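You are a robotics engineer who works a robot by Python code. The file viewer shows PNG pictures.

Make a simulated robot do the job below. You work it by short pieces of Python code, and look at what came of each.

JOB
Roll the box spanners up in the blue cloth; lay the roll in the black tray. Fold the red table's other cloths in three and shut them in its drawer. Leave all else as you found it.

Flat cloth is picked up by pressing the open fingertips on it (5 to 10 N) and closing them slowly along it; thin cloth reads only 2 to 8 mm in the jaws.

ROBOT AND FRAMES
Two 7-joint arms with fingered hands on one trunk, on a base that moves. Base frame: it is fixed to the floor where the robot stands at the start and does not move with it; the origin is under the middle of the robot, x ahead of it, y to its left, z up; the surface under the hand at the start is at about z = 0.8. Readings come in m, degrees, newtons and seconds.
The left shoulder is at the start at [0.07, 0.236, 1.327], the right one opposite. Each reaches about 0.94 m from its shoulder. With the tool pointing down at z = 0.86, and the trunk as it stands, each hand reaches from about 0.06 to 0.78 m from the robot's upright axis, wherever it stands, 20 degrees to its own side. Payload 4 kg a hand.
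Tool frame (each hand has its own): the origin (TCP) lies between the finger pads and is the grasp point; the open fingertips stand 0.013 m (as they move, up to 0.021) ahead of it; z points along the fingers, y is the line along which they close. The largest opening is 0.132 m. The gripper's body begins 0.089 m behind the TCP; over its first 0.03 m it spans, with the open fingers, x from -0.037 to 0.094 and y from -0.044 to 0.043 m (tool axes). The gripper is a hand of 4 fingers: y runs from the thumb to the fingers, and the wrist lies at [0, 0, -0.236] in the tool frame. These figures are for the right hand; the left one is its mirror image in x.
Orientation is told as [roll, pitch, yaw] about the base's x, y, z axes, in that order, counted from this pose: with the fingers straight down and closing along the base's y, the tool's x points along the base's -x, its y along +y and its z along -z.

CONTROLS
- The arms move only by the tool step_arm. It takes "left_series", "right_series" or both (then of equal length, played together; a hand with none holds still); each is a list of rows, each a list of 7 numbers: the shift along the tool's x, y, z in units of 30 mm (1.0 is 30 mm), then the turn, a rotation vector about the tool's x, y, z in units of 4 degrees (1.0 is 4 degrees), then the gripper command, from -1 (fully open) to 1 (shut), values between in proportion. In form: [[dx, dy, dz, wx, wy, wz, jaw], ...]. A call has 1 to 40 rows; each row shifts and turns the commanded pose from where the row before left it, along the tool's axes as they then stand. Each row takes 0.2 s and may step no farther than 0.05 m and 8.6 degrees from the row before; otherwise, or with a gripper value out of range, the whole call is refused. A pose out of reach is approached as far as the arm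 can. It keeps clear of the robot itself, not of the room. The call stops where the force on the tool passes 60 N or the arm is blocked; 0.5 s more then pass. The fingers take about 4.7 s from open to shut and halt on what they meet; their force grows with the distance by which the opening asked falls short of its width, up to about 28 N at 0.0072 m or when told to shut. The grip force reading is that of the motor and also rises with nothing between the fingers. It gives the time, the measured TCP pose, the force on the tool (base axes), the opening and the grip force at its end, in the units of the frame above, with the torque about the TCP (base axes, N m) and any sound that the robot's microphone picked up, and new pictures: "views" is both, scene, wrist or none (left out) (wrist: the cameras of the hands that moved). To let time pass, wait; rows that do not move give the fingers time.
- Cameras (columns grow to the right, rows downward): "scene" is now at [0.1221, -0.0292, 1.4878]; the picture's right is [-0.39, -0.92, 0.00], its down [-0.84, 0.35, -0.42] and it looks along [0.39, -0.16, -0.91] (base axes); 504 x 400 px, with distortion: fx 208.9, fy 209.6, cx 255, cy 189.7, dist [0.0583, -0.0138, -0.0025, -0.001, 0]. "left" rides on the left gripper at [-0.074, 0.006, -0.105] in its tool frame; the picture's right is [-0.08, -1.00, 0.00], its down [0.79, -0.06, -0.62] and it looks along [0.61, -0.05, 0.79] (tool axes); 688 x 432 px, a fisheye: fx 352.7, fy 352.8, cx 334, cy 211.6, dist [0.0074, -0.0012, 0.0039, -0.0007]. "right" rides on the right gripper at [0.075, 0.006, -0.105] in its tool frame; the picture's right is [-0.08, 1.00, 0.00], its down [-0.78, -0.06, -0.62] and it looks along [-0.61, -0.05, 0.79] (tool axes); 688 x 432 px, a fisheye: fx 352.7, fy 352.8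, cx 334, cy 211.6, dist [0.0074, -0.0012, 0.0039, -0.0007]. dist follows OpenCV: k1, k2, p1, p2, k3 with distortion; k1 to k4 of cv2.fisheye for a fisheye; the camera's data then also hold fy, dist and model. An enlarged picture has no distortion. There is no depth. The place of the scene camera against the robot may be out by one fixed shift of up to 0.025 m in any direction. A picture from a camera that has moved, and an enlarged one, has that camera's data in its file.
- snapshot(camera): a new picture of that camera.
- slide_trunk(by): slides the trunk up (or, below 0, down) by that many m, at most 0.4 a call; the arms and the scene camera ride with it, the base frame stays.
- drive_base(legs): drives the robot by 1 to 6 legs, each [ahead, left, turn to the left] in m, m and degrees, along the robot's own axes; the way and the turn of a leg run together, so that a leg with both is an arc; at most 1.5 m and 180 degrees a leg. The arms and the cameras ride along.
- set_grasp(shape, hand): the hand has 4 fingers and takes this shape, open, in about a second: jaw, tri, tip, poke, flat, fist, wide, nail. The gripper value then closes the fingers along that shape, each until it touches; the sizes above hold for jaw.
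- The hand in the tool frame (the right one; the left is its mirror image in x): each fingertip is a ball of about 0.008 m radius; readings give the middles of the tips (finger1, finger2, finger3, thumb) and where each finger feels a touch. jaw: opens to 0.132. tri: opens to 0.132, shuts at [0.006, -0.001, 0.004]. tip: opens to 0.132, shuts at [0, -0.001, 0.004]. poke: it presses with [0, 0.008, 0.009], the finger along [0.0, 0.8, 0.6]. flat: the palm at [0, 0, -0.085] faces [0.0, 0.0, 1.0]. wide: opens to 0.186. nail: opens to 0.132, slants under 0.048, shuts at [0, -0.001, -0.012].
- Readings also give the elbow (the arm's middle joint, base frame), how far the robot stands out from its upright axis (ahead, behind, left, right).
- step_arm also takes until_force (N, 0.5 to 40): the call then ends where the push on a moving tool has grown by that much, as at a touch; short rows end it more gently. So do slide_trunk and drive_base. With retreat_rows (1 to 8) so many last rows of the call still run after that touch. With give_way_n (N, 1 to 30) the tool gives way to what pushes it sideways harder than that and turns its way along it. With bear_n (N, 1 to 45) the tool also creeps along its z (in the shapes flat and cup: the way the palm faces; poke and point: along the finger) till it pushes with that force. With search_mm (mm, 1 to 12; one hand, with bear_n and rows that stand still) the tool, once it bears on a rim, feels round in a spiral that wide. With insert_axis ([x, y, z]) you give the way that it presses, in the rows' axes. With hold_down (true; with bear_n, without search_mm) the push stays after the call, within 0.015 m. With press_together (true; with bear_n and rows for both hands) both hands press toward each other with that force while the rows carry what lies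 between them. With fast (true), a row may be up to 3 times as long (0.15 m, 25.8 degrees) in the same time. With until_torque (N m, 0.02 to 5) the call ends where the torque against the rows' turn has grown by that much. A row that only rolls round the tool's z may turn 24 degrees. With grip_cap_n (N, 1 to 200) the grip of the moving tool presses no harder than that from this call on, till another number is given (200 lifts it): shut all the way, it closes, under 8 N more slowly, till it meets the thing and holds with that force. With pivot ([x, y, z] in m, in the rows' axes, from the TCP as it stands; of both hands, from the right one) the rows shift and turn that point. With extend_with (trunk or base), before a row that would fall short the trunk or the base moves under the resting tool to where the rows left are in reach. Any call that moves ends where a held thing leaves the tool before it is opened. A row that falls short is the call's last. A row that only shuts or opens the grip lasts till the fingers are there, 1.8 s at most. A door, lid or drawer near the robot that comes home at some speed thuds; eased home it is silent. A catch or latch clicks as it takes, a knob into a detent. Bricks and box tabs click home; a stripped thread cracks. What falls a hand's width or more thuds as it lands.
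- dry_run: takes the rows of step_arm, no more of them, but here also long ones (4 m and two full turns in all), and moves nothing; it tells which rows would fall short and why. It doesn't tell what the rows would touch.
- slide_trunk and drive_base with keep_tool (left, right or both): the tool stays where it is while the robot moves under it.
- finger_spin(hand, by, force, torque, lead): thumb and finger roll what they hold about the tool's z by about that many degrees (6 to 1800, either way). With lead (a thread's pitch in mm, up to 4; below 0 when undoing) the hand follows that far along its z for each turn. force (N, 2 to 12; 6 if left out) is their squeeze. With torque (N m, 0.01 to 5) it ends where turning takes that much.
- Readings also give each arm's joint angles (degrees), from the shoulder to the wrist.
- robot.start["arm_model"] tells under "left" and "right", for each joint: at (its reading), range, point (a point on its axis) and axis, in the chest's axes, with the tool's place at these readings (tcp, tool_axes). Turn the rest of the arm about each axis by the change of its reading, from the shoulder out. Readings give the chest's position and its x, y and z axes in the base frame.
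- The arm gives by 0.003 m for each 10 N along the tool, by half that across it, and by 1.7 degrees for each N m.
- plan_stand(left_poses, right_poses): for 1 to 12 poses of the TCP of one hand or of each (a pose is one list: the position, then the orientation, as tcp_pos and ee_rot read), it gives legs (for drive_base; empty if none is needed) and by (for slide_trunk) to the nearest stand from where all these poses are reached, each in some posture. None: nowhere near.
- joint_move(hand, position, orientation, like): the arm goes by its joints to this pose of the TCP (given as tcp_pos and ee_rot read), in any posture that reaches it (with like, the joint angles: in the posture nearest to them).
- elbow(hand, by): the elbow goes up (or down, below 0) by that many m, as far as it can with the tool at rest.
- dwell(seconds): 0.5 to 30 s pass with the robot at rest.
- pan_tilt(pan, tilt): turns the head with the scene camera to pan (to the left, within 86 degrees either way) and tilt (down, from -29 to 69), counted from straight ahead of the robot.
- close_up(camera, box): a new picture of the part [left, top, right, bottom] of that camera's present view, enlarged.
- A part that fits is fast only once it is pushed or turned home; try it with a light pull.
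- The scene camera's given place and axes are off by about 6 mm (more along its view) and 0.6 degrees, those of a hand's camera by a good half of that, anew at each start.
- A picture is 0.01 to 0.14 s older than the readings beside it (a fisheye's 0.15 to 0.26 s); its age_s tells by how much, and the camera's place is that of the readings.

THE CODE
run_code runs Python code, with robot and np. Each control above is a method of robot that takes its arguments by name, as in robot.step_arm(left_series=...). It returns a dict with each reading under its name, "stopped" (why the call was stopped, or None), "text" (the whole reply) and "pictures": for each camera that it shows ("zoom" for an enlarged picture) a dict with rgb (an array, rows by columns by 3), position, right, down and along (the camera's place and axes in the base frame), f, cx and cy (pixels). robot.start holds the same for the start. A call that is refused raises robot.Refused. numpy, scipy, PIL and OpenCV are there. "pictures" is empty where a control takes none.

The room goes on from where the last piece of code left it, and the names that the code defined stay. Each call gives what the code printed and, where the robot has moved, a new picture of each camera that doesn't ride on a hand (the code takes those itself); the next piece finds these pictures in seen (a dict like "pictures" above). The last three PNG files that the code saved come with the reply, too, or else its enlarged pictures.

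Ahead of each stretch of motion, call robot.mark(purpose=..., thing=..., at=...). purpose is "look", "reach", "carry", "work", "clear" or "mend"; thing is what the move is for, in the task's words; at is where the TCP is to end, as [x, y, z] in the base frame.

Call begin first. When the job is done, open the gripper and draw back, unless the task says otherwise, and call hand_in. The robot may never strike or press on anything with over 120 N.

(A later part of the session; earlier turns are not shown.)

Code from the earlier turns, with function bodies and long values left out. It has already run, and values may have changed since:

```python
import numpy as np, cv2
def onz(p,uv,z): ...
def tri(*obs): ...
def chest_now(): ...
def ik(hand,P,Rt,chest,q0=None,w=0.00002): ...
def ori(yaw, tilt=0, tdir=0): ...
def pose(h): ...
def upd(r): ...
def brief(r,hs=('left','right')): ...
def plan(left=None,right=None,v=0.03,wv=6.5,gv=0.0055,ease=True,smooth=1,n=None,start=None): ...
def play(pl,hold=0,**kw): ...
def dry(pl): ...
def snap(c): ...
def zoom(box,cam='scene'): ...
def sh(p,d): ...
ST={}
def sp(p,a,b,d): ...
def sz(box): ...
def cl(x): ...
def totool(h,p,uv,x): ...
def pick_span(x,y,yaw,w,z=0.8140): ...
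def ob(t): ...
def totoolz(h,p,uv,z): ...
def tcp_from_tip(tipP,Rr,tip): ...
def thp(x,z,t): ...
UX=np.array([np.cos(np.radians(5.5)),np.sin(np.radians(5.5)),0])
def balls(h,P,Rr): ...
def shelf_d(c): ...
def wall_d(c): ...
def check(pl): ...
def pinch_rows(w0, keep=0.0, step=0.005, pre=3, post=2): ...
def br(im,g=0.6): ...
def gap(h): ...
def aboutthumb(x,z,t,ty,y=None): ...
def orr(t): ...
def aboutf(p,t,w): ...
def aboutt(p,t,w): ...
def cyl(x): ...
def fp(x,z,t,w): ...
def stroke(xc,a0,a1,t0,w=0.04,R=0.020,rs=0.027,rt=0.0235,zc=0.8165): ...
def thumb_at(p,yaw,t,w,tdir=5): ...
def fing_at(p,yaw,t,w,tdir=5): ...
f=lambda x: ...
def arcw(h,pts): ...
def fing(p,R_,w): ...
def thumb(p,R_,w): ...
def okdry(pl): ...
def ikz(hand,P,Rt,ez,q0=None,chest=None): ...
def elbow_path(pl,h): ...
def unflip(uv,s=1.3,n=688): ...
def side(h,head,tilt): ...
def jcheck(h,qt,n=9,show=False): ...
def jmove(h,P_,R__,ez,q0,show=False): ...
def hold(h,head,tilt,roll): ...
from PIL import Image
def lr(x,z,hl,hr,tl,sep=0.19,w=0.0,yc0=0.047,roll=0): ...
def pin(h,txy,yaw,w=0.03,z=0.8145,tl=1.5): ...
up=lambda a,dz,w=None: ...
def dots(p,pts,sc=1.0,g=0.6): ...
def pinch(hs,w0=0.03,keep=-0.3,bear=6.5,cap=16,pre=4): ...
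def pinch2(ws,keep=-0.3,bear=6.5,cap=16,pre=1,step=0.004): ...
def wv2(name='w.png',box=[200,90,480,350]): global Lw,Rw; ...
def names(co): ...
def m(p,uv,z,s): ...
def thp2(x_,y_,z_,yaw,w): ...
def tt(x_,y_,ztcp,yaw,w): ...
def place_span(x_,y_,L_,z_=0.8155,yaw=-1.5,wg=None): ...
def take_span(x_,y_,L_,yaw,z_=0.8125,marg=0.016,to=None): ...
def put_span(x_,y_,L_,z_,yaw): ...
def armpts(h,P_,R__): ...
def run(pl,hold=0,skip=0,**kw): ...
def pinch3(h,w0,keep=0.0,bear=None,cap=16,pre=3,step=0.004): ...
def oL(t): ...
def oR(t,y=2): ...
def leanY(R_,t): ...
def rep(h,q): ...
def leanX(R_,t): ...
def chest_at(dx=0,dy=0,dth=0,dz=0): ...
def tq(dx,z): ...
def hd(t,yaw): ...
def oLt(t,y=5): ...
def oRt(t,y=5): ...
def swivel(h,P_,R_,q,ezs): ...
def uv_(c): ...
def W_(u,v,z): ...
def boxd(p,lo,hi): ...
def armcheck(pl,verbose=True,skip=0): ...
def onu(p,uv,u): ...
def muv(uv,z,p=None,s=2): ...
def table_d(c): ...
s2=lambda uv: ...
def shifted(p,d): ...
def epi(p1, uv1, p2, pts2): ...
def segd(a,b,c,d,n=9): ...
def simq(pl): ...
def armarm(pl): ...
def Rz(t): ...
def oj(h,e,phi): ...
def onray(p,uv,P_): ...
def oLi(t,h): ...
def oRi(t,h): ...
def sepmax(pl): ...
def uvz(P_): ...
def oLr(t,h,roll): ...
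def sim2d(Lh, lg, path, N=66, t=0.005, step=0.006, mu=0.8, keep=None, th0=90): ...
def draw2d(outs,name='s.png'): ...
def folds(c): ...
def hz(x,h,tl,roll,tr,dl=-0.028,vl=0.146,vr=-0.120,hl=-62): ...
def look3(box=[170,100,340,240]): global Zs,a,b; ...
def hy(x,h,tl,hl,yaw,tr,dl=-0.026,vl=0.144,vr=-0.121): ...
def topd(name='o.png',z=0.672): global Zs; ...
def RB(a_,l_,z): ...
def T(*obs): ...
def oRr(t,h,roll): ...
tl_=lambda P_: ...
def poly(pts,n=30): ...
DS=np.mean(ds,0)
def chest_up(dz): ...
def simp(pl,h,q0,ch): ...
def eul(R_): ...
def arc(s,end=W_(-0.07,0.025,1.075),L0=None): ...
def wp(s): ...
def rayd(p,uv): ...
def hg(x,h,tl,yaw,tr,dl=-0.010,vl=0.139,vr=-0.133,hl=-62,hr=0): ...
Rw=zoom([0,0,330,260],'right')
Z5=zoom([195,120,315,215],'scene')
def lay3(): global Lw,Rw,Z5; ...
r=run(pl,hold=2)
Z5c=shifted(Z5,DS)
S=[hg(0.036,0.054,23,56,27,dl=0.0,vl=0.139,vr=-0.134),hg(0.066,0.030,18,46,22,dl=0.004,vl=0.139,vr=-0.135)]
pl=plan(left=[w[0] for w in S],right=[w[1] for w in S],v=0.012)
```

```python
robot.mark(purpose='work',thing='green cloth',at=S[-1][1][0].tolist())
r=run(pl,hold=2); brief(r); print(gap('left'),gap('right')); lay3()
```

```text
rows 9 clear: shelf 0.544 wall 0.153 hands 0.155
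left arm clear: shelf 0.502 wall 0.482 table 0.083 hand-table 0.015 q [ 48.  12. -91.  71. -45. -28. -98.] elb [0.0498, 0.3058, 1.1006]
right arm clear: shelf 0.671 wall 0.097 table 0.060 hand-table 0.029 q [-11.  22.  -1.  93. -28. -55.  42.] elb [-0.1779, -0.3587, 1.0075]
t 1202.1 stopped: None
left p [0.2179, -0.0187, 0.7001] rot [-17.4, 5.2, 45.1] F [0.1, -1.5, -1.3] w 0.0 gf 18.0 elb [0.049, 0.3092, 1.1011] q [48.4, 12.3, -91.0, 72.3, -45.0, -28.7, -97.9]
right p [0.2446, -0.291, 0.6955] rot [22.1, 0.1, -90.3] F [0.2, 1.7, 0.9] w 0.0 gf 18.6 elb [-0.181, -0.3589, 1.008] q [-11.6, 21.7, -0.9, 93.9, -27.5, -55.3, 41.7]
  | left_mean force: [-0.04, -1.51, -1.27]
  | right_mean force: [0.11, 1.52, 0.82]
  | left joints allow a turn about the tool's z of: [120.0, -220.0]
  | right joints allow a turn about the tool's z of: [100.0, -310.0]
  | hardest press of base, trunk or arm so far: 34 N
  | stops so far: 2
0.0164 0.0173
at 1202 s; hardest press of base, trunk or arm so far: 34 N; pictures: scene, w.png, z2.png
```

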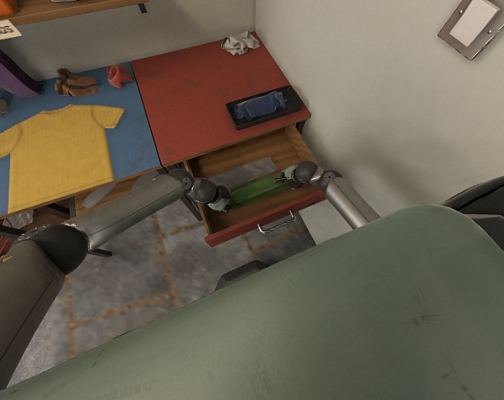

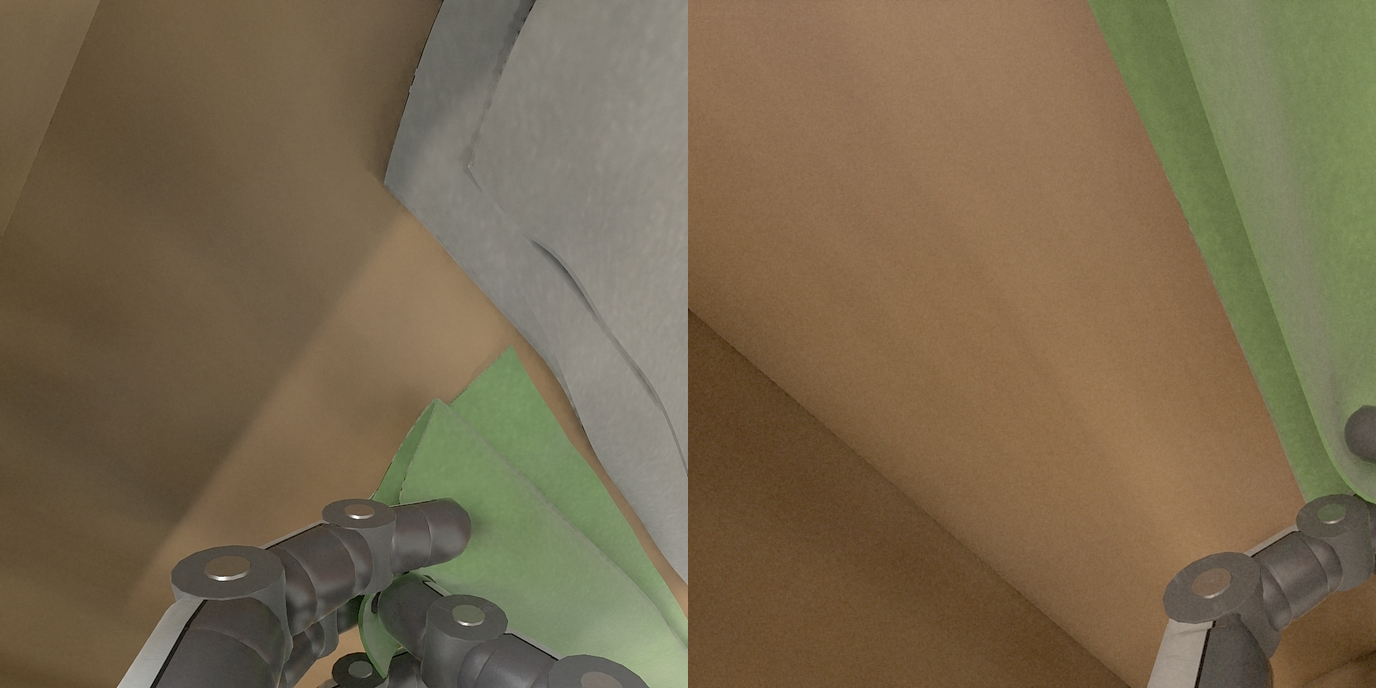

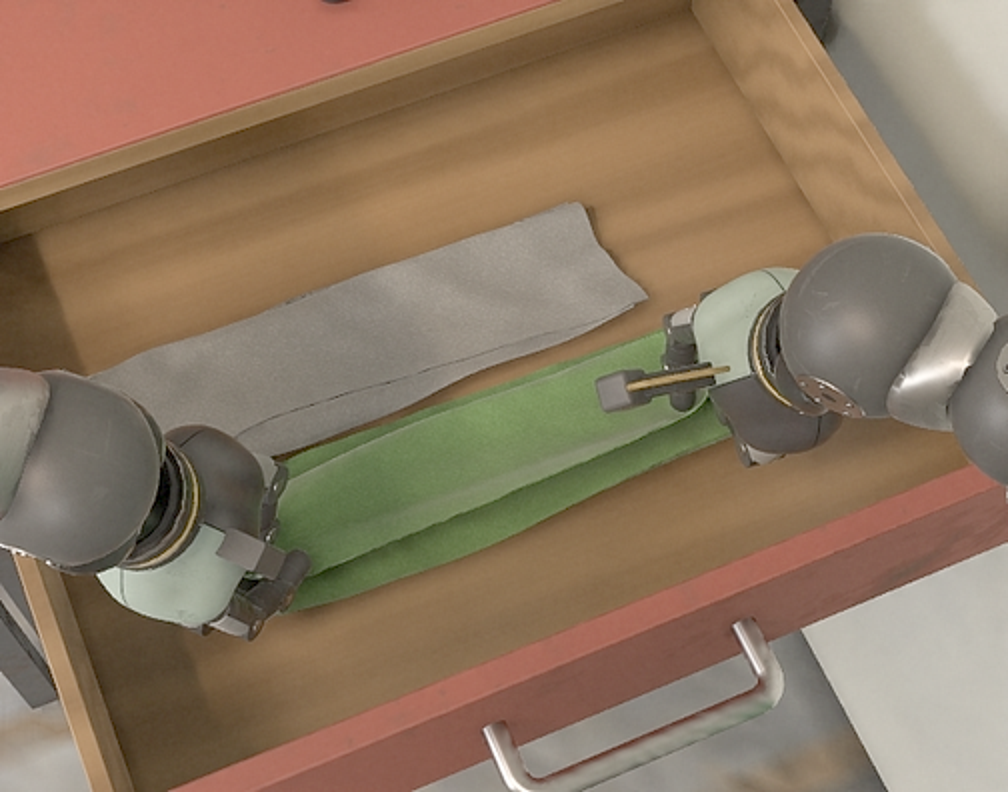

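```python
PL,RL=pose('left'); PR,RR=pose('right')
Lp=[(W_(-0.218,0.138,0.699),RL,0.027),(W_(-0.230,0.141,0.708),RL,0.028),(W_(-0.232,0.145,0.75),ori(42,18,-62),0.03),(W_(-0.20,0.16,0.88),ori(30,30,-45),0.03)]
Rp=[(W_(-0.217,-0.134,0.695),RR,0.027),(W_(-0.227,-0.140,0.704),oRi(19,0),0.028),(W_(-0.230,-0.143,0.75),oRi(22,0),0.03),(W_(-0.19,-0.13,0.88),oRi(42,0),0.03)]
pl=plan(left=Lp,right=Rp,v=0.02)
print(armcheck(pl),okdry(pl)); print(np.round(elbow_path(pl,'right'),2))
```

```text
left arm clear: shelf 0.541 wall 0.481 table 0.083 hand-table 0.015 q [ 60.  28. -87. 107. -53. -38. -97.] elb [0.0607, 0.3995, 1.1692]
right arm clear: shelf 0.699 wall 0.083 table 0.059 hand-table 0.026 q [-21.  22.   8. 123. -27. -58.  42.] elb [-0.2297, -0.3683, 1.0188]
0.05880225293860738 True
[[-0.18 -0.36  1.01]
 [-0.18 -0.36  1.01]
 [-0.18 -0.36  1.01]
 [-0.19 -0.35  1.  ]
 [-0.21 -0.36  1.01]
 [-0.23 -0.36  1.02]]
at 1202 s; hardest press of base, trunk or arm so far: 34 N; pictures: scene
```

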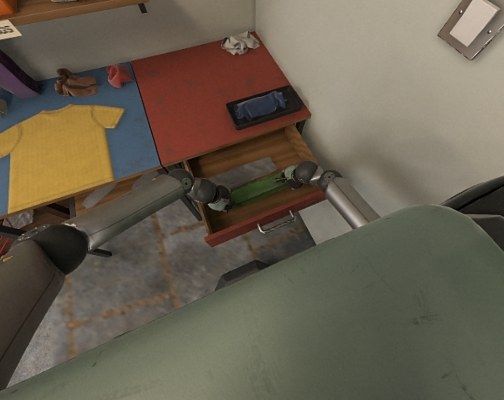

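```python
pl=plan(left=Lp[:3],right=Rp[:3],v=0.015)
robot.mark(purpose='clear',thing='green cloth',at=Rp[-1][0].tolist())
r=run(pl,hold=2); brief(r); lay3()
```

```text
rows 11 clear: shelf 0.593 wall 0.145 hands 0.153
left arm clear: shelf 0.540 wall 0.481 table 0.083 hand-table 0.015 q [ 51.  16. -89.  84. -52. -32. -93.] elb [0.0556, 0.3325, 1.1172]
right arm clear: shelf 0.699 wall 0.081 table 0.059 hand-table 0.026 q [-14.  19.   9. 104. -43. -62.  48.] elb [-0.1957, -0.3479, 1.0048]
t 1206.4 stopped: None
left p [0.2018, -0.0144, 0.7499] rot [-17.5, 4.5, 41.2] F [0.1, 0.4, -1.4] w 0.0299 gf 0.1 elb [0.0551, 0.3349, 1.1171] q [51.4, 16.5, -89.3, 84.4, -52.5, -31.7, -93.0]
right p [0.2311, -0.3019, 0.7503] rot [22.1, 0.3, -89.9] F [0.4, -0.3, 1.0] w 0.0281 gf 0.1 elb [-0.198, -0.352, 1.006] q [-14.2, 19.3, 9.3, 104.1, -43.8, -61.7, 49.1]
  | left_mean force: [0.01, 0.34, -1.31]
  | right_mean force: [0.21, -0.31, 1.02]
  | left joints allow a turn about the tool's z of: [120.0, -260.0]
  | right joints allow a turn about the tool's z of: [100.0, -280.0]
  | hardest press of base, trunk or arm so far: 34 N
  | stops so far: 2
at 1206 s; hardest press of base, trunk or arm so far: 34 N; pictures: scene, w.png, z2.png
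```

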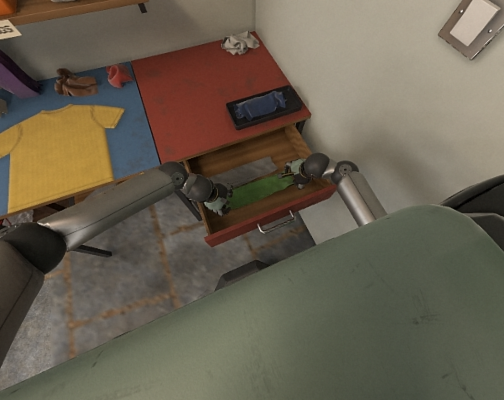

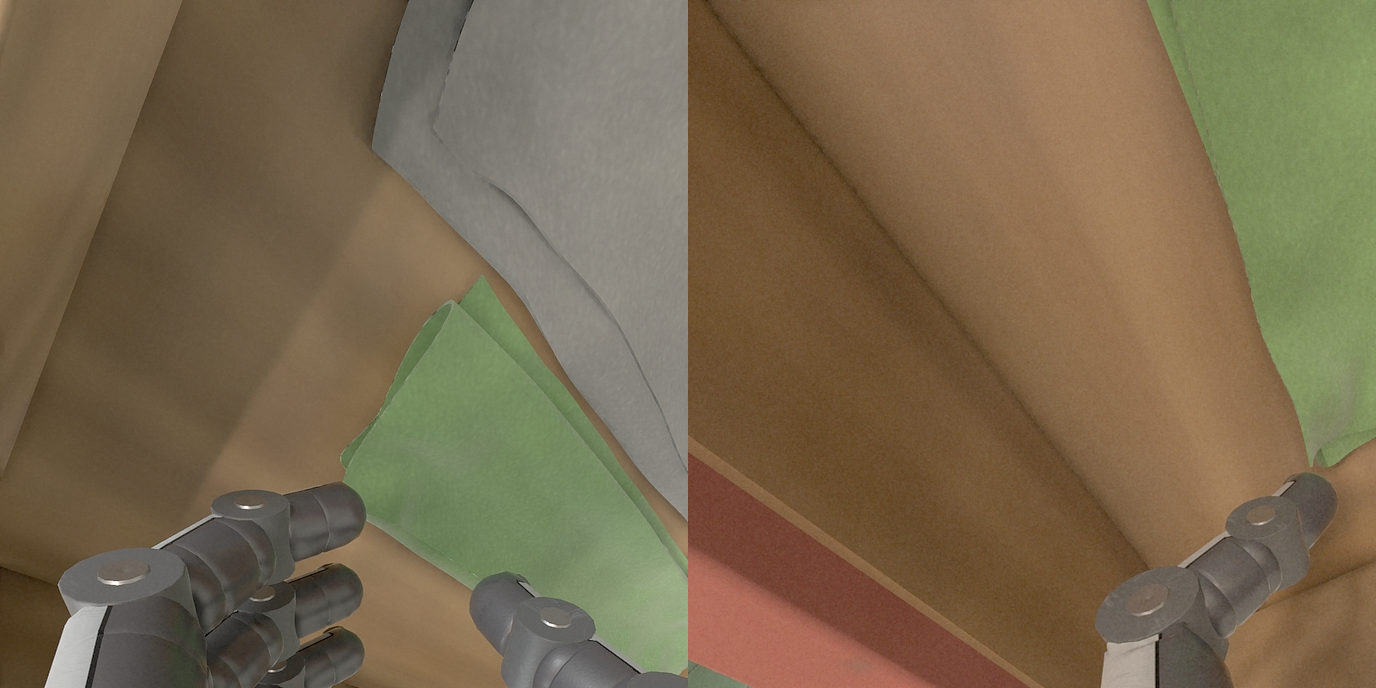

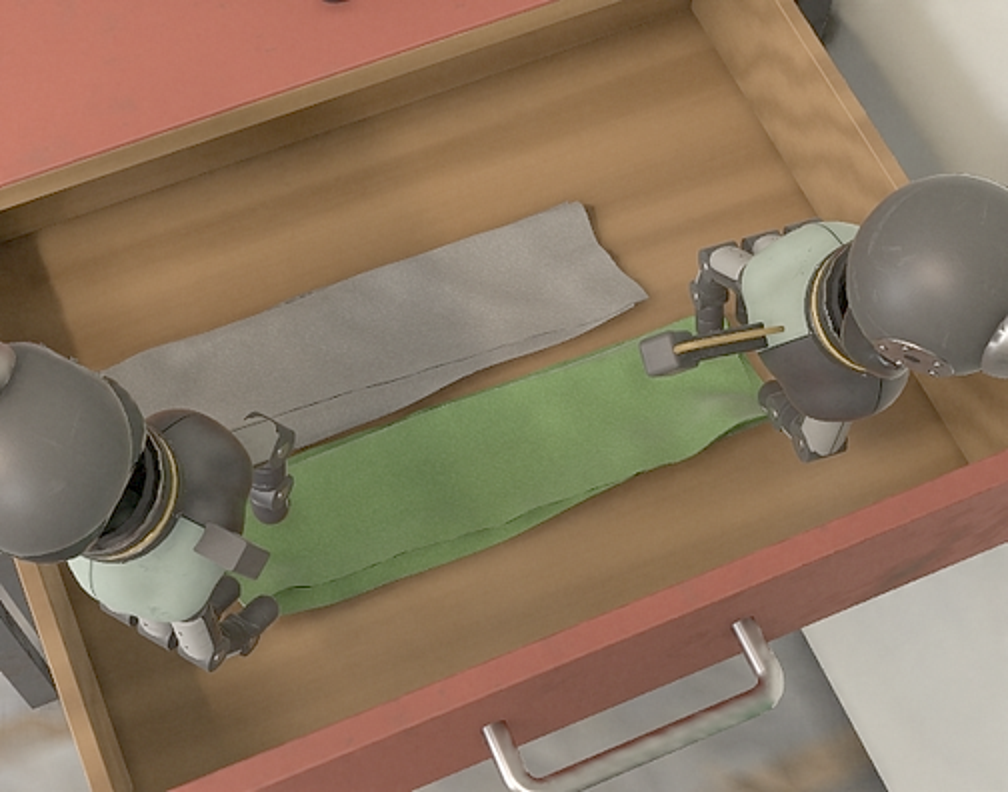

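```python
Zw0=zoom([215,25,265,63],'scene'); Image.fromarray(br(Zw0['rgb'])).resize((1008,792),Image.LANCZOS).save('z2.png')
Zc=shifted(Zw0,DS)
print(ST['stands out'])
```

```text
[0.52, 0.29, 0.37, 0.45]
at 1206 s; hardest press of base, trunk or arm so far: 34 N; pictures: z2.png
```

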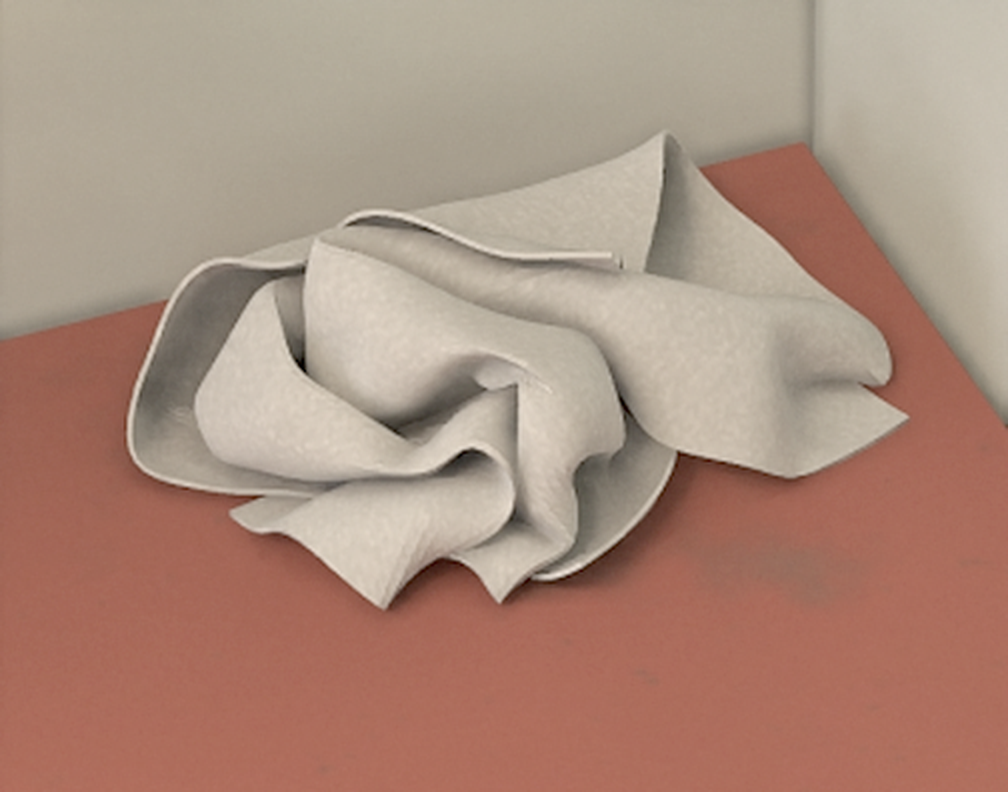

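```python
PL,RL=pose('left'); PR,RR=pose('right')
Lp=[(W_(-0.225,0.165,0.86),ori(30,28,-50),0.035),(RB(0.44,0.15,1.0),oLr(52,-35,-45),0.04)]
Rp=[(W_(-0.205,-0.135,0.86),oRi(38,0),0.035),(RB(0.58,-0.28,0.96),oRr(55,2,-70),0.04)]
pl=plan(left=Lp,right=Rp,v=0.03)
print(armarm(pl)); print(np.round(elbow_path(pl,'right'),2))
robot.mark(purpose='reach',thing='white cloth',at=[0.95,-0.27,0.84])
r=run(pl); brief(r)
```

```text
(0.171, {'left': (array([  51.,   79.,  -88.,  141.,   -9.,  -31., -154.]), np.float64(0.0)), 'right': (array([-10.,  16.,  -1., 123.,  -5., -58.,  41.]), np.float64(0.0))})
[[-0.2  -0.35  1.01]
 [-0.21 -0.36  1.01]
 [-0.23 -0.37  1.02]
 [-0.21 -0.35  1.01]
 [-0.19 -0.33  1.  ]]
rows 14 clear: shelf 0.538 wall 0.143 hands 0.171
left arm clear: shelf 0.539 wall 0.488 table 0.126 hand-table 0.050 q [  51.   79.  -88.  141.   -9.  -31. -154.] elb [-0.1617, 0.5813, 1.2709]
right arm clear: shelf 0.625 wall 0.077 table 0.107 hand-table 0.043 q [-10.  16.  -1. 123.  -5. -58.  41.] elb [-0.1778, -0.3254, 0.9954]
t 1210.3 stopped: None
left p [0.1681, 0.1896, 0.9996] rot [-42.2, -33.7, 23.4] F [-1.1, -1.4, -1.3] w 0.0385 gf 0.1 elb [-0.1632, 0.5822, 1.2709] q [50.5, 79.5, -87.5, 141.8, -9.0, -31.0, -154.0]
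right p [0.3486, -0.2246, 0.9595] rot [53.3, 15.9, -99.6] F [0.3, 0.0, 0.0] w 0.0371 gf 0.2 elb [-0.1781, -0.3299, 0.997] q [-10.3, 16.8, -1.9, 123.3, -4.6, -57.8, 41.6]
  | left joints allow a turn about the tool's z of: [10.0, -320.0]
  | right joints allow a turn about the tool's z of: [60.0, -280.0]
  | hardest press of base, trunk or arm so far: 34 N
  | stops so far: 2
at 1210 s; hardest press of base, trunk or arm so far: 34 N; pictures: scene
```

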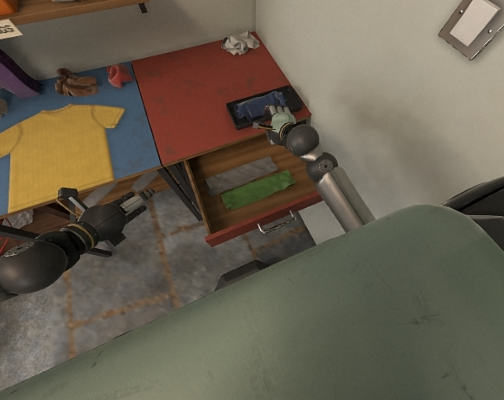

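```python
for p,z in [((615,258),0.85),((615,258),0.83),((908,415),0.803),((385,608),0.805),((500,602),0.805),((232,513),0.815),((665,133),0.86),((490,450),0.84),((130,440),0.82)]:
    print(p,z,np.round(onz(Zc,(p[0]/2,p[1]/2),z),3))
Rw0=zoom([420,0,620,140],'right'); Image.fromarray(br(Rw0['rgb'])).save('r.png'); topd()
```

```text
(615, 258) 0.85 [ 0.995 -0.32   0.85 ]
(615, 258) 0.83 [ 1.029 -0.329  0.83 ]
(908, 415) 0.803 [ 0.987 -0.396  0.803]
(385, 608) 0.805 [ 0.948 -0.244  0.805]
(500, 602) 0.805 [ 0.942 -0.272  0.805]
(232, 513) 0.815 [ 0.981 -0.213  0.815]
(665, 133) 0.86 [ 1.025 -0.342  0.86 ]
(490, 450) 0.84 [ 0.946 -0.273  0.84 ]
(130, 440) 0.82 [ 1.01  -0.194  0.82 ]
at 1210 s; hardest press of base, trunk or arm so far: 34 N; pictures: r.png, o.png
```

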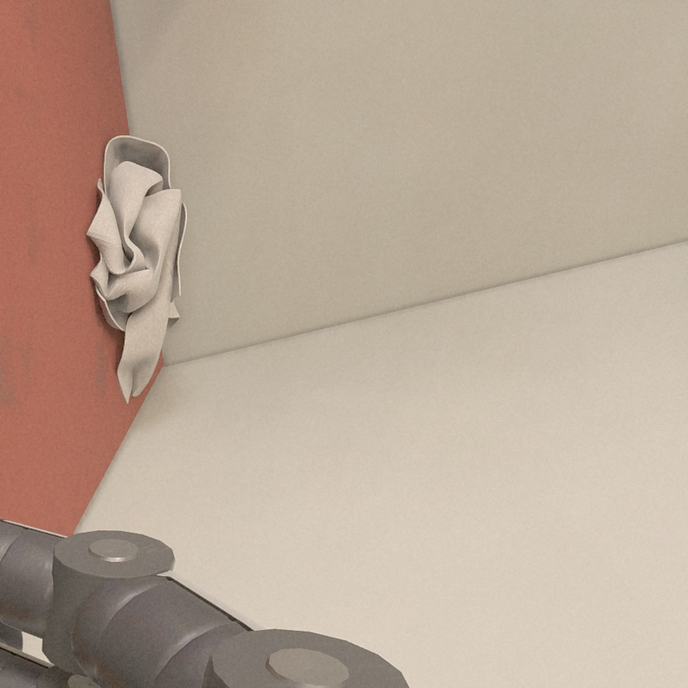

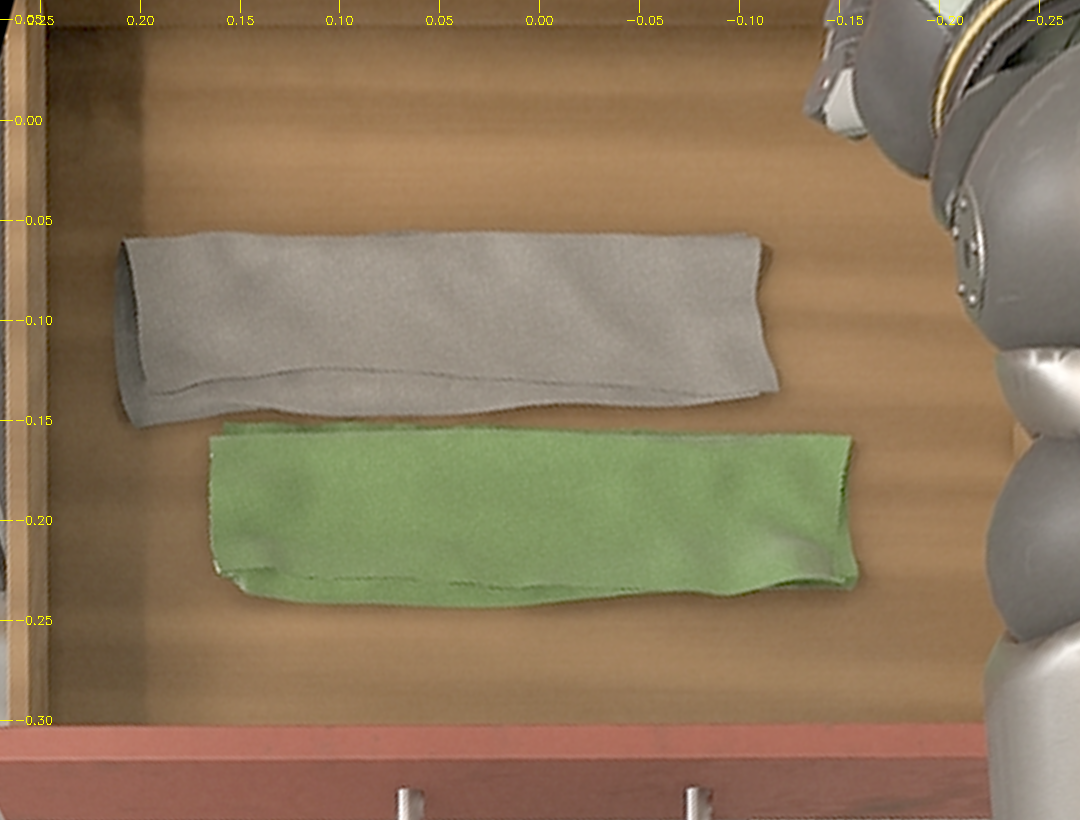

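```python
print(tri((Zc,(615/2,258/2)),(Rw0,(180,296))), tri((Zc,(908/2,415/2)),(Rw0,(128,403))), tri((Zc,(385/2,608/2)),(Rw0,(87,235))), tri((Zc,(665/2,133/2)),(Rw0,(178,317))))
ed=poly([(181,204),(187,212),(183,235),(177,260),(180,296)])
for p in [(345,222),(370,213),(420,222),(480,245),(550,256)]: print(p,epi(Zc,(p[0]/2,p[1]/2),Rw0,ed))
def chest_at(dx,dz):
    c=chest_now(); return (np.array(c[0])+UX*dx+np.array([0,0,dz]),)+tuple(c[1:])
for dx in (0.312,0.33):
  for dz in (-0.10,-0.17):
    for t_ in (60,70,80):
        q,e,ea,el=ik('right',np.array([1.005,-0.31,0.852]),oRi(t_,-6),chest_at(dx,dz),np.array([50,10,-10,50,0,-30,40.])); print(dx,dz,t_,np.round(q),round(e,4),np.round(el,3))
```

```text
(array([ 0.9979, -0.3218,  0.8485]), [0.0010274048343276588, 0.0010274048343277779]) (array([ 1.0032, -0.4026,  0.7923]), [0.0011932339606725408, 0.0011932339606725603]) (array([ 0.9693, -0.2491,  0.7914]), [0.0012144604665217072, 0.0012144604665215778]) (array([ 1.101 , -0.3639,  0.8168]), [0.0004571420199564846, 0.00045714201995659644])
(345, 222) ([1.0398, -0.2621, 0.8447], 0.0011, array([181., 204.]))
(370, 213) ([1.0345, -0.2666, 0.8485], 0.0, array([184., 209.]))
(420, 222) ([1.024, -0.2771, 0.8503], 0.0, array([185., 226.]))
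(480, 245) ([1.0145, -0.29, 0.8478], 0.0, array([180., 247.]))
(550, 256) ([1.0073, -0.3062, 0.8464], 0.0, array([178., 272.]))
0.312 -0.1 60 [ 59.  16. -18.  17.  -6. -15.  26.] 0.0 [ 0.462 -0.254  1.085]
0.312 -0.1 70 [ 54.  16. -21.  21.   1.  -5.  28.] 0.0 [ 0.448 -0.255  1.058]
0.312 -0.1 80 [56. 12. -0. 10.  0. 13.  7.] 0.0046 [ 0.455 -0.24   1.066]
0.312 -0.17 60 [ 54.  20. -16.  40. -10. -31.  29.] 0.0 [ 0.443 -0.283  0.991]
0.312 -0.17 70 [ 48.  21. -18.  43.  -2. -21.  29.] 0.0 [ 0.426 -0.286  0.965]
0.312 -0.17 80 [ 46.  20. -19.  41.   5.  -8.  28.] 0.0 [ 0.419 -0.279  0.953]
0.33 -0.1 60 [ 50.  20. -17.  36.  -7. -24.  29.] 0.0 [ 0.449 -0.277  1.04 ]
0.33 -0.1 70 [ 46.  19. -19.  37.   1. -12.  29.] 0.0 [ 0.435 -0.275  1.02 ]
0.33 -0.1 80 [ 46.  17. -20.  29.   8.   3.  28.] 0.0 [ 0.438 -0.26   1.018]
0.33 -0.17 60 [ 49.  22. -14.  49. -11. -35.  30.] 0.0 [ 0.443 -0.294  0.969]
0.33 -0.17 70 [ 44.  23. -16.  52.  -3. -24.  29.] 0.0 [ 0.425 -0.297  0.946]
0.33 -0.17 80 [ 41.  21. -18.  49.   5. -11.  28.] 0.0 [ 0.416 -0.29   0.934]
at 1210 s; hardest press of base, trunk or arm so far: 34 N; pictures: none, as the robot has not moved
```

```python
robot.mark(purpose='reach',thing='white cloth',at=[1.005,-0.31,0.855])
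r=robot.drive_base(legs=[[0.322,0,0]]); upd(r); brief(r); print(ST['robot x, y, heading'])
Zw1=None
s=snap('scene'); Image.fromarray(br(s['rgb'])).resize((1008,800),Image.LANCZOS).save('s.png')
```

```text
t 1212.4 stopped: None
left p [0.4868, 0.2225, 0.9994] rot [-42.3, -33.7, 23.7] F [-0.9, -1.3, -1.0] w 0.0385 gf 0.0 elb [0.151, 0.614, 1.272] q [50.2, 79.7, -87.6, 142.2, -8.3, -31.2, -154.5]
right p [0.6687, -0.1905, 0.9586] rot [53.1, 15.9, -99.4] F [0.6, -0.2, 0.1] w 0.0371 gf 0.1 elb [0.1389, -0.299, 0.997] q [-10.7, 16.8, -1.8, 123.8, -4.6, -57.8, 41.6]
  | hardest press of base, trunk or arm so far: 34 N
  | stops so far: 2
[0.0657, 0.0306, 5.9]
at 1212 s; hardest press of base, trunk or arm so far: 34 N; pictures: scene, s.png
```

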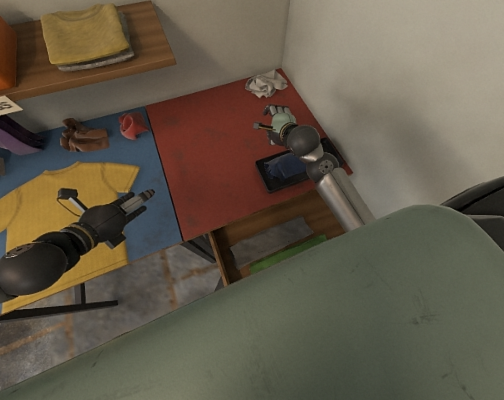

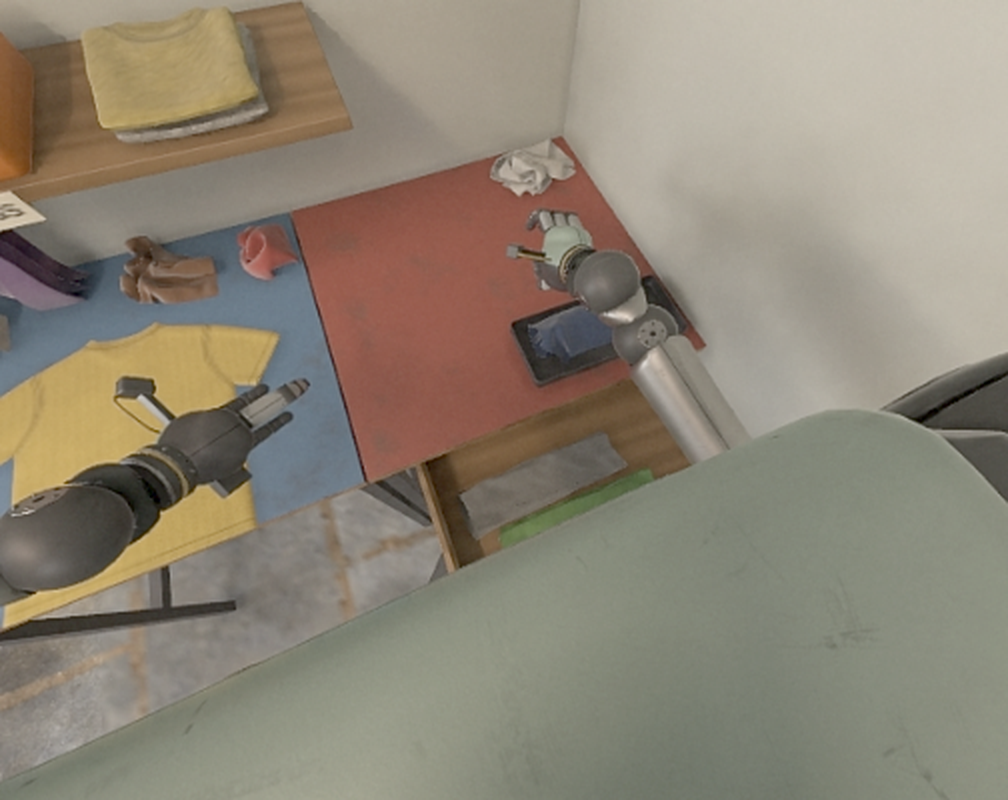

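```python
Zw1=zoom([240,62,294,104],'scene'); Image.fromarray(br(Zw1['rgb'])).resize((1008,792),Image.LANCZOS).save('z2.png')
b=snap('right'); Image.fromarray(br(b['rgb'])).save('w.png')
def projf(p,X):
    d=np.array(X)-np.array(p['position']); c=np.array([d@np.array(p['right']),d@np.array(p['down']),d@np.array(p['along'])])
    if 'fish' in str(p.get('model','')):
        th=np.arctan2(np.hypot(c[0],c[1]),c[2]); rr=np.hypot(c[0],c[1]); return np.array([p['cx']+p['f']*th*c[0]/rr,p['cy']+p['f']*th*c[1]/rr])
    return np.array([p['cx']+p['f']*c[0]/c[2],p['cy']+p['f']*c[1]/c[2]])
c=projf(b,[1.0,-0.30,0.83]); print(c)
Rw1=zoom([int(c[0]-80),max(0,int(c[1]-80)),int(c[0]+80),int(c[1]+80)],'right'); Image.fromarray(br(Rw1['rgb'])).save('r.png')
```

```text
[426.8471  95.0796]
at 1212 s; hardest press of base, trunk or arm so far: 34 N; pictures: z2.png, w.png, r.png
```

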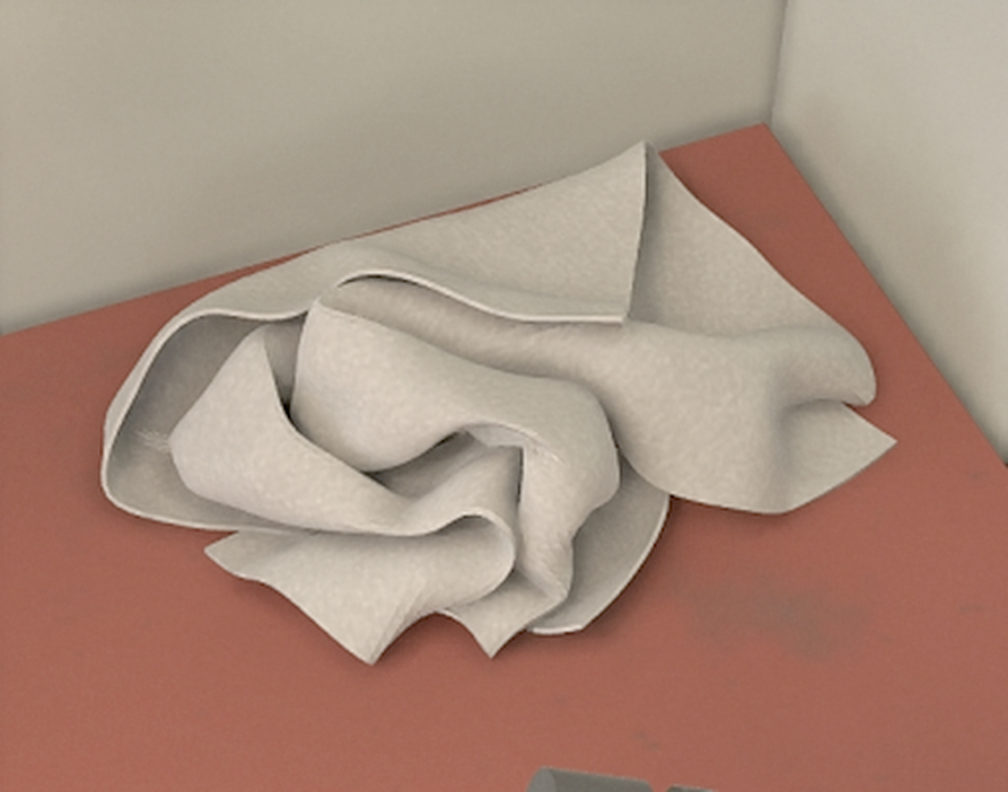

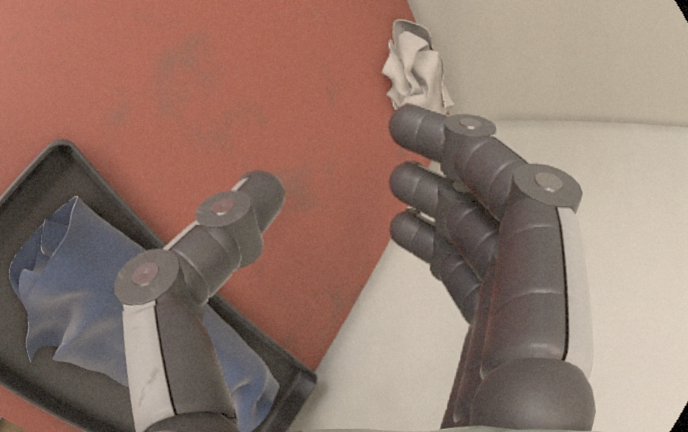

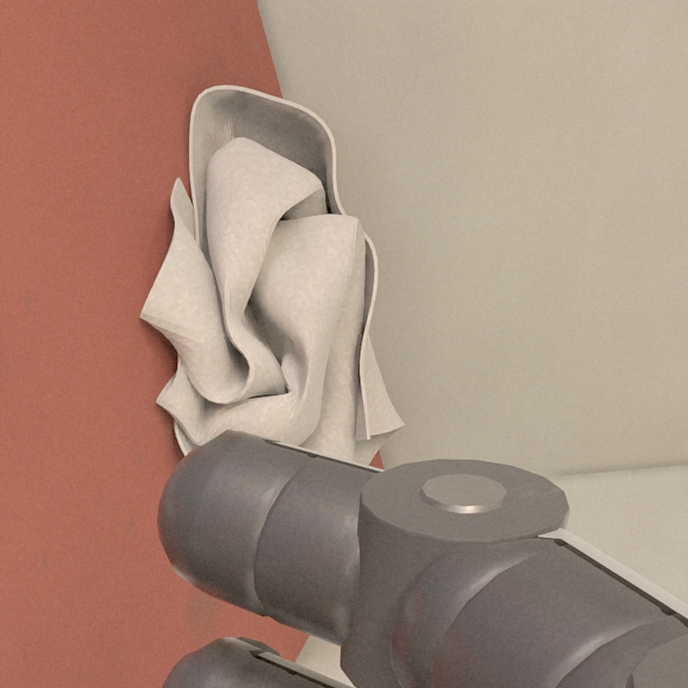

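```python
Z1c=shifted(Zw1,DS)
print('corner',tri((Z1c,(313,160)),(Rw1,(368,439))),tri((Rw0,(180,296)),(Rw1,(368,439))))
print('far fold',tri((Z1c,(324,71.5)),(Rw1,(404,426))))
print('tips',tri((Z1c,(372/2,664/2)),(Rw1,(140,317))),tri((Z1c,(491/2,657/2)),(Rw1,(157,403))))
ed=poly([(366,235),(376,262),(373,300),(364,350),(362,390),(368,439)])
for p in [(375,274),(430,284),(480,305),(550,317)]: print('A',p,epi(Z1c,(p[0]/2,p[1]/2),Rw1,ed))
print('pk',tri((Z1c,(318/2,302/2)),(Rw1,(358,217))))
rd=poly([(358,217),(345,280),(330,340),(322,400),(300,440)])
for p in [(380,320),(450,350),(520,378),(580,385)]: print('ridge1',p,epi(Z1c,(p[0]/2,p[1]/2),Rw1,rd))
rd2=poly([(364,260),(361,350),(356,400),(355,455)])
for p in [(450,305),(520,325),(580,326),(640,325)]: print('ridge2',p,epi(Z1c,(p[0]/2,p[1]/2),Rw1,rd2))
```

```text
corner (array([ 0.9826, -0.3141,  0.8593]), [0.0014172755547998128, 0.0014172755547999356]) (array([ 1.0116, -0.3263,  0.8454]), [0.0006366738377085716, 0.0006366738377084604])
far fold (array([ 1.0768, -0.3555,  0.8311]), [0.0010816164421091274, 0.001081616442109341])
tips (array([ 0.9386, -0.2391,  0.8146]), [5.0216009739245965e-05, 5.021600973916084e-05]) (array([ 0.9333, -0.2672,  0.814 ]), [0.0004740944656581141, 0.00047409446565803746])
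A (375, 274) ([1.0091, -0.2609, 0.8634], 0.0, array([376., 261.]))
A (430, 284) ([1.0045, -0.2733, 0.8613], 0.0, array([372., 304.]))
A (480, 305) ([0.9955, -0.283, 0.8602], 0.0, array([365., 343.]))
A (550, 317) ([0.9889, -0.2986, 0.8584], 0.0, array([363., 394.]))
pk (array([ 1.0055, -0.2449,  0.862 ]), [0.0005895373625871024, 0.0005895373625870339])
ridge1 (380, 320) ([1.0036, -0.2606, 0.8552], 0.0, array([347., 272.]))
ridge1 (450, 350) ([0.9946, -0.2756, 0.8504], 0.0, array([333., 328.]))
ridge1 (520, 378) ([0.9821, -0.2893, 0.8491], 0.0, array([324., 383.]))
ridge1 (580, 385) ([0.9952, -0.3103, 0.8324], 0.0, array([308., 425.]))
ridge2 (450, 305) ([0.9991, -0.2767, 0.859], 0.0, array([362., 321.]))
ridge2 (520, 325) ([0.9871, -0.2903, 0.8594], 0.0, array([359., 374.]))
ridge2 (580, 326) ([0.989, -0.3065, 0.8541], 0.0, array([356., 416.]))
ridge2 (640, 325) ([0.9907, -0.3225, 0.8497], 0.0003, array([355., 455.]))
at 1212 s; hardest press of base, trunk or arm so far: 34 N; pictures: none, as the robot has not moved
```

```python
Rg=oRi(53,-10)
def tcp_for_thumb(Pth,R_,w): return np.array(Pth)-R_@np.array([0,-(w/2+0.009),0.004])
Pth_end=np.array([1.004,-0.306,0.849]); G=tcp_for_thumb(Pth_end,Rg,0.03); print(G)
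for dz in (-0.12,-0.15):
    q,e,ea,el=ik('right',G,Rg,chest_at(0,dz),np.array([50,20,-10,50,0,-30,30.])); print(dz,np.round(q),e,el)
pl=plan(left=[(RB(0.55,0.12,1.10),oLr(72,-32,5),0.045)],right=[(np.array([0.83,-0.27,0.93]),oRi(54,-6),0.032)],v=0.03)
print(armarm(pl)); print(np.round(elbow_path(pl,'right'),2)); armcheck(pl)
```

```text
[ 1.0151 -0.308   0.8706]
-0.12 [ 59.  17. -13.  29.  -6. -34.  24.] 1.0125109623475117e-05 [ 0.4736 -0.256   1.0635]
-0.15 [ 58.  18. -12.  35.  -8. -40.  25.] 4.50487559014216e-06 [ 0.4703 -0.2631  1.0297]
(0.335, {'left': (array([  53.,   72.,  -80.,  133.,    3.,  -25., -106.]), np.float64(0.0)), 'right': (array([ 15.,  23.,  -6.,  89.,  -8., -50.,  32.]), np.float64(0.0))})
[[ 0.14 -0.3   1.  ]
 [ 0.18 -0.3   1.  ]
 [ 0.22 -0.31  1.01]
 [ 0.27 -0.31  1.02]]
left arm clear: shelf 0.282 wall 0.537 table 0.272 hand-table 0.190 q [  53.   72.  -80.  133.    3.  -25. -106.] elb [0.195, 0.604, 1.2498]
right arm clear: shelf 0.289 wall 0.107 table 0.162 hand-table 0.119 q [ 15.  23.  -6.  89.  -8. -50.  32.] elb [0.2888, -0.3165, 1.0283]
at 1212 s; hardest press of base, trunk or arm so far: 34 N; pictures: none, as the robot has not moved
```

```python
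r=run(pl); 
r=robot.slide_trunk(by=-0.14,keep_tool='right'); upd(r); brief(r); print(chest_now()[0])
pre=tcp_for_thumb([0.945,-0.312,0.875],Rg,0.03)
pl=plan(right=[(pre,Rg,0.03)],v=0.025)
print(armcheck(pl),okdry(pl),check(pl))
```

```text
rows 11 clear: shelf 0.182 wall 0.129 hands 0.335
left arm clear: shelf 0.282 wall 0.537 table 0.272 hand-table 0.190 q [  53.   72.  -80.  133.    3.  -25. -106.] elb [0.195, 0.604, 1.2498]
right arm clear: shelf 0.289 wall 0.107 table 0.162 hand-table 0.119 q [ 15.  23.  -6.  89.  -8. -50.  32.] elb [0.2888, -0.3165, 1.0283]
t 1218.5 stopped: None
left p [0.599, 0.2061, 0.9609] rot [-72.2, 4.7, 59.5] F [-1.9, -2.4, -1.2] w 0.0436 gf 0.0 elb [0.19, 0.6029, 1.1121] q [52.6, 72.2, -80.6, 133.6, 4.0, -25.1, -106.2]
right p [0.8295, -0.2696, 0.9324] rot [54.1, 0.0, -96.0] F [0.4, -0.2, 0.0] w 0.0313 gf 0.0 elb [0.3299, -0.2871, 0.8999] q [23.5, 17.3, 6.7, 100.9, -26.5, -69.8, 34.9]
  | hardest press of base, trunk or arm so far: 34 N
  | stops so far: 2
[0.0697 0.0319 1.19  ]
right arm clear: shelf 0.281 wall 0.075 table 0.092 hand-table 0.087 q [ 44.  21.  -6.  62. -13. -53.  29.] elb [0.4172, -0.2934, 0.9769]
rows 8 clear: shelf 0.243 wall 0.076 hands 0.401
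0.07529023980186358 True (np.float64(0.2428019648867675), np.float64(0.07595860522572129), np.float64(0.40076930575681435))
at 1218 s; hardest press of base, trunk or arm so far: 34 N; pictures: scene
```

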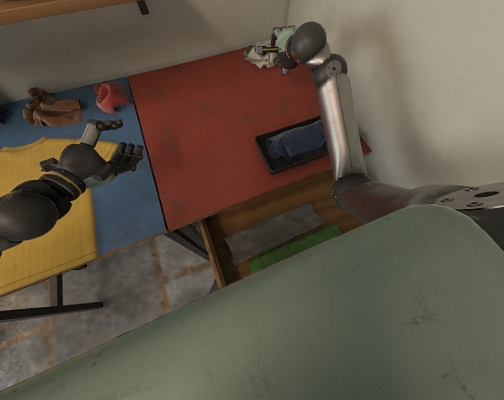

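```python
def zat(cam,X,half):
    p=snap(cam); c=projf(p,X); W,H=(688,432) if cam!='scene' else (504,400)
    return zoom([int(max(0,c[0]-half)),int(max(0,c[1]-half)),int(min(W,c[0]+half)),int(min(H,c[1]+half))],cam)
Ra=zat('right',[0.99,-0.30,0.85],80)
r=run(pl,hold=2); brief(r,('right',))
Rb=zat('right',[0.99,-0.30,0.855],120)
Image.fromarray(np.hstack([br(Ra['rgb']),br(Rb['rgb'])])).save('w.png')
```

```text
rows 8 clear: shelf 0.243 wall 0.076 hands 0.401
right arm clear: shelf 0.281 wall 0.075 table 0.092 hand-table 0.087 q [ 44.  21.  -6.  62. -13. -53.  29.] elb [0.4172, -0.2934, 0.9769]
t 1220.6 stopped: None
right p [0.9561, -0.3149, 0.8957] rot [53.1, 0.1, -99.8] F [0.4, -0.3, -0.1] w 0.0292 gf 0.1 elb [0.4139, -0.2959, 0.974] q [42.8, 21.6, -5.8, 63.8, -13.3, -52.9, 29.5]
  | left_mean force: [-1.89, -2.36, -1.23]
  | right_mean force: [0.72, -0.33, -0.2]
  | right joints allow a turn about the tool's z of: [320.0, -320.0]
  | hardest press of base, trunk or arm so far: 34 N
  | stops so far: 2
at 1221 s; hardest press of base, trunk or arm so far: 34 N; pictures: scene, w.png
```

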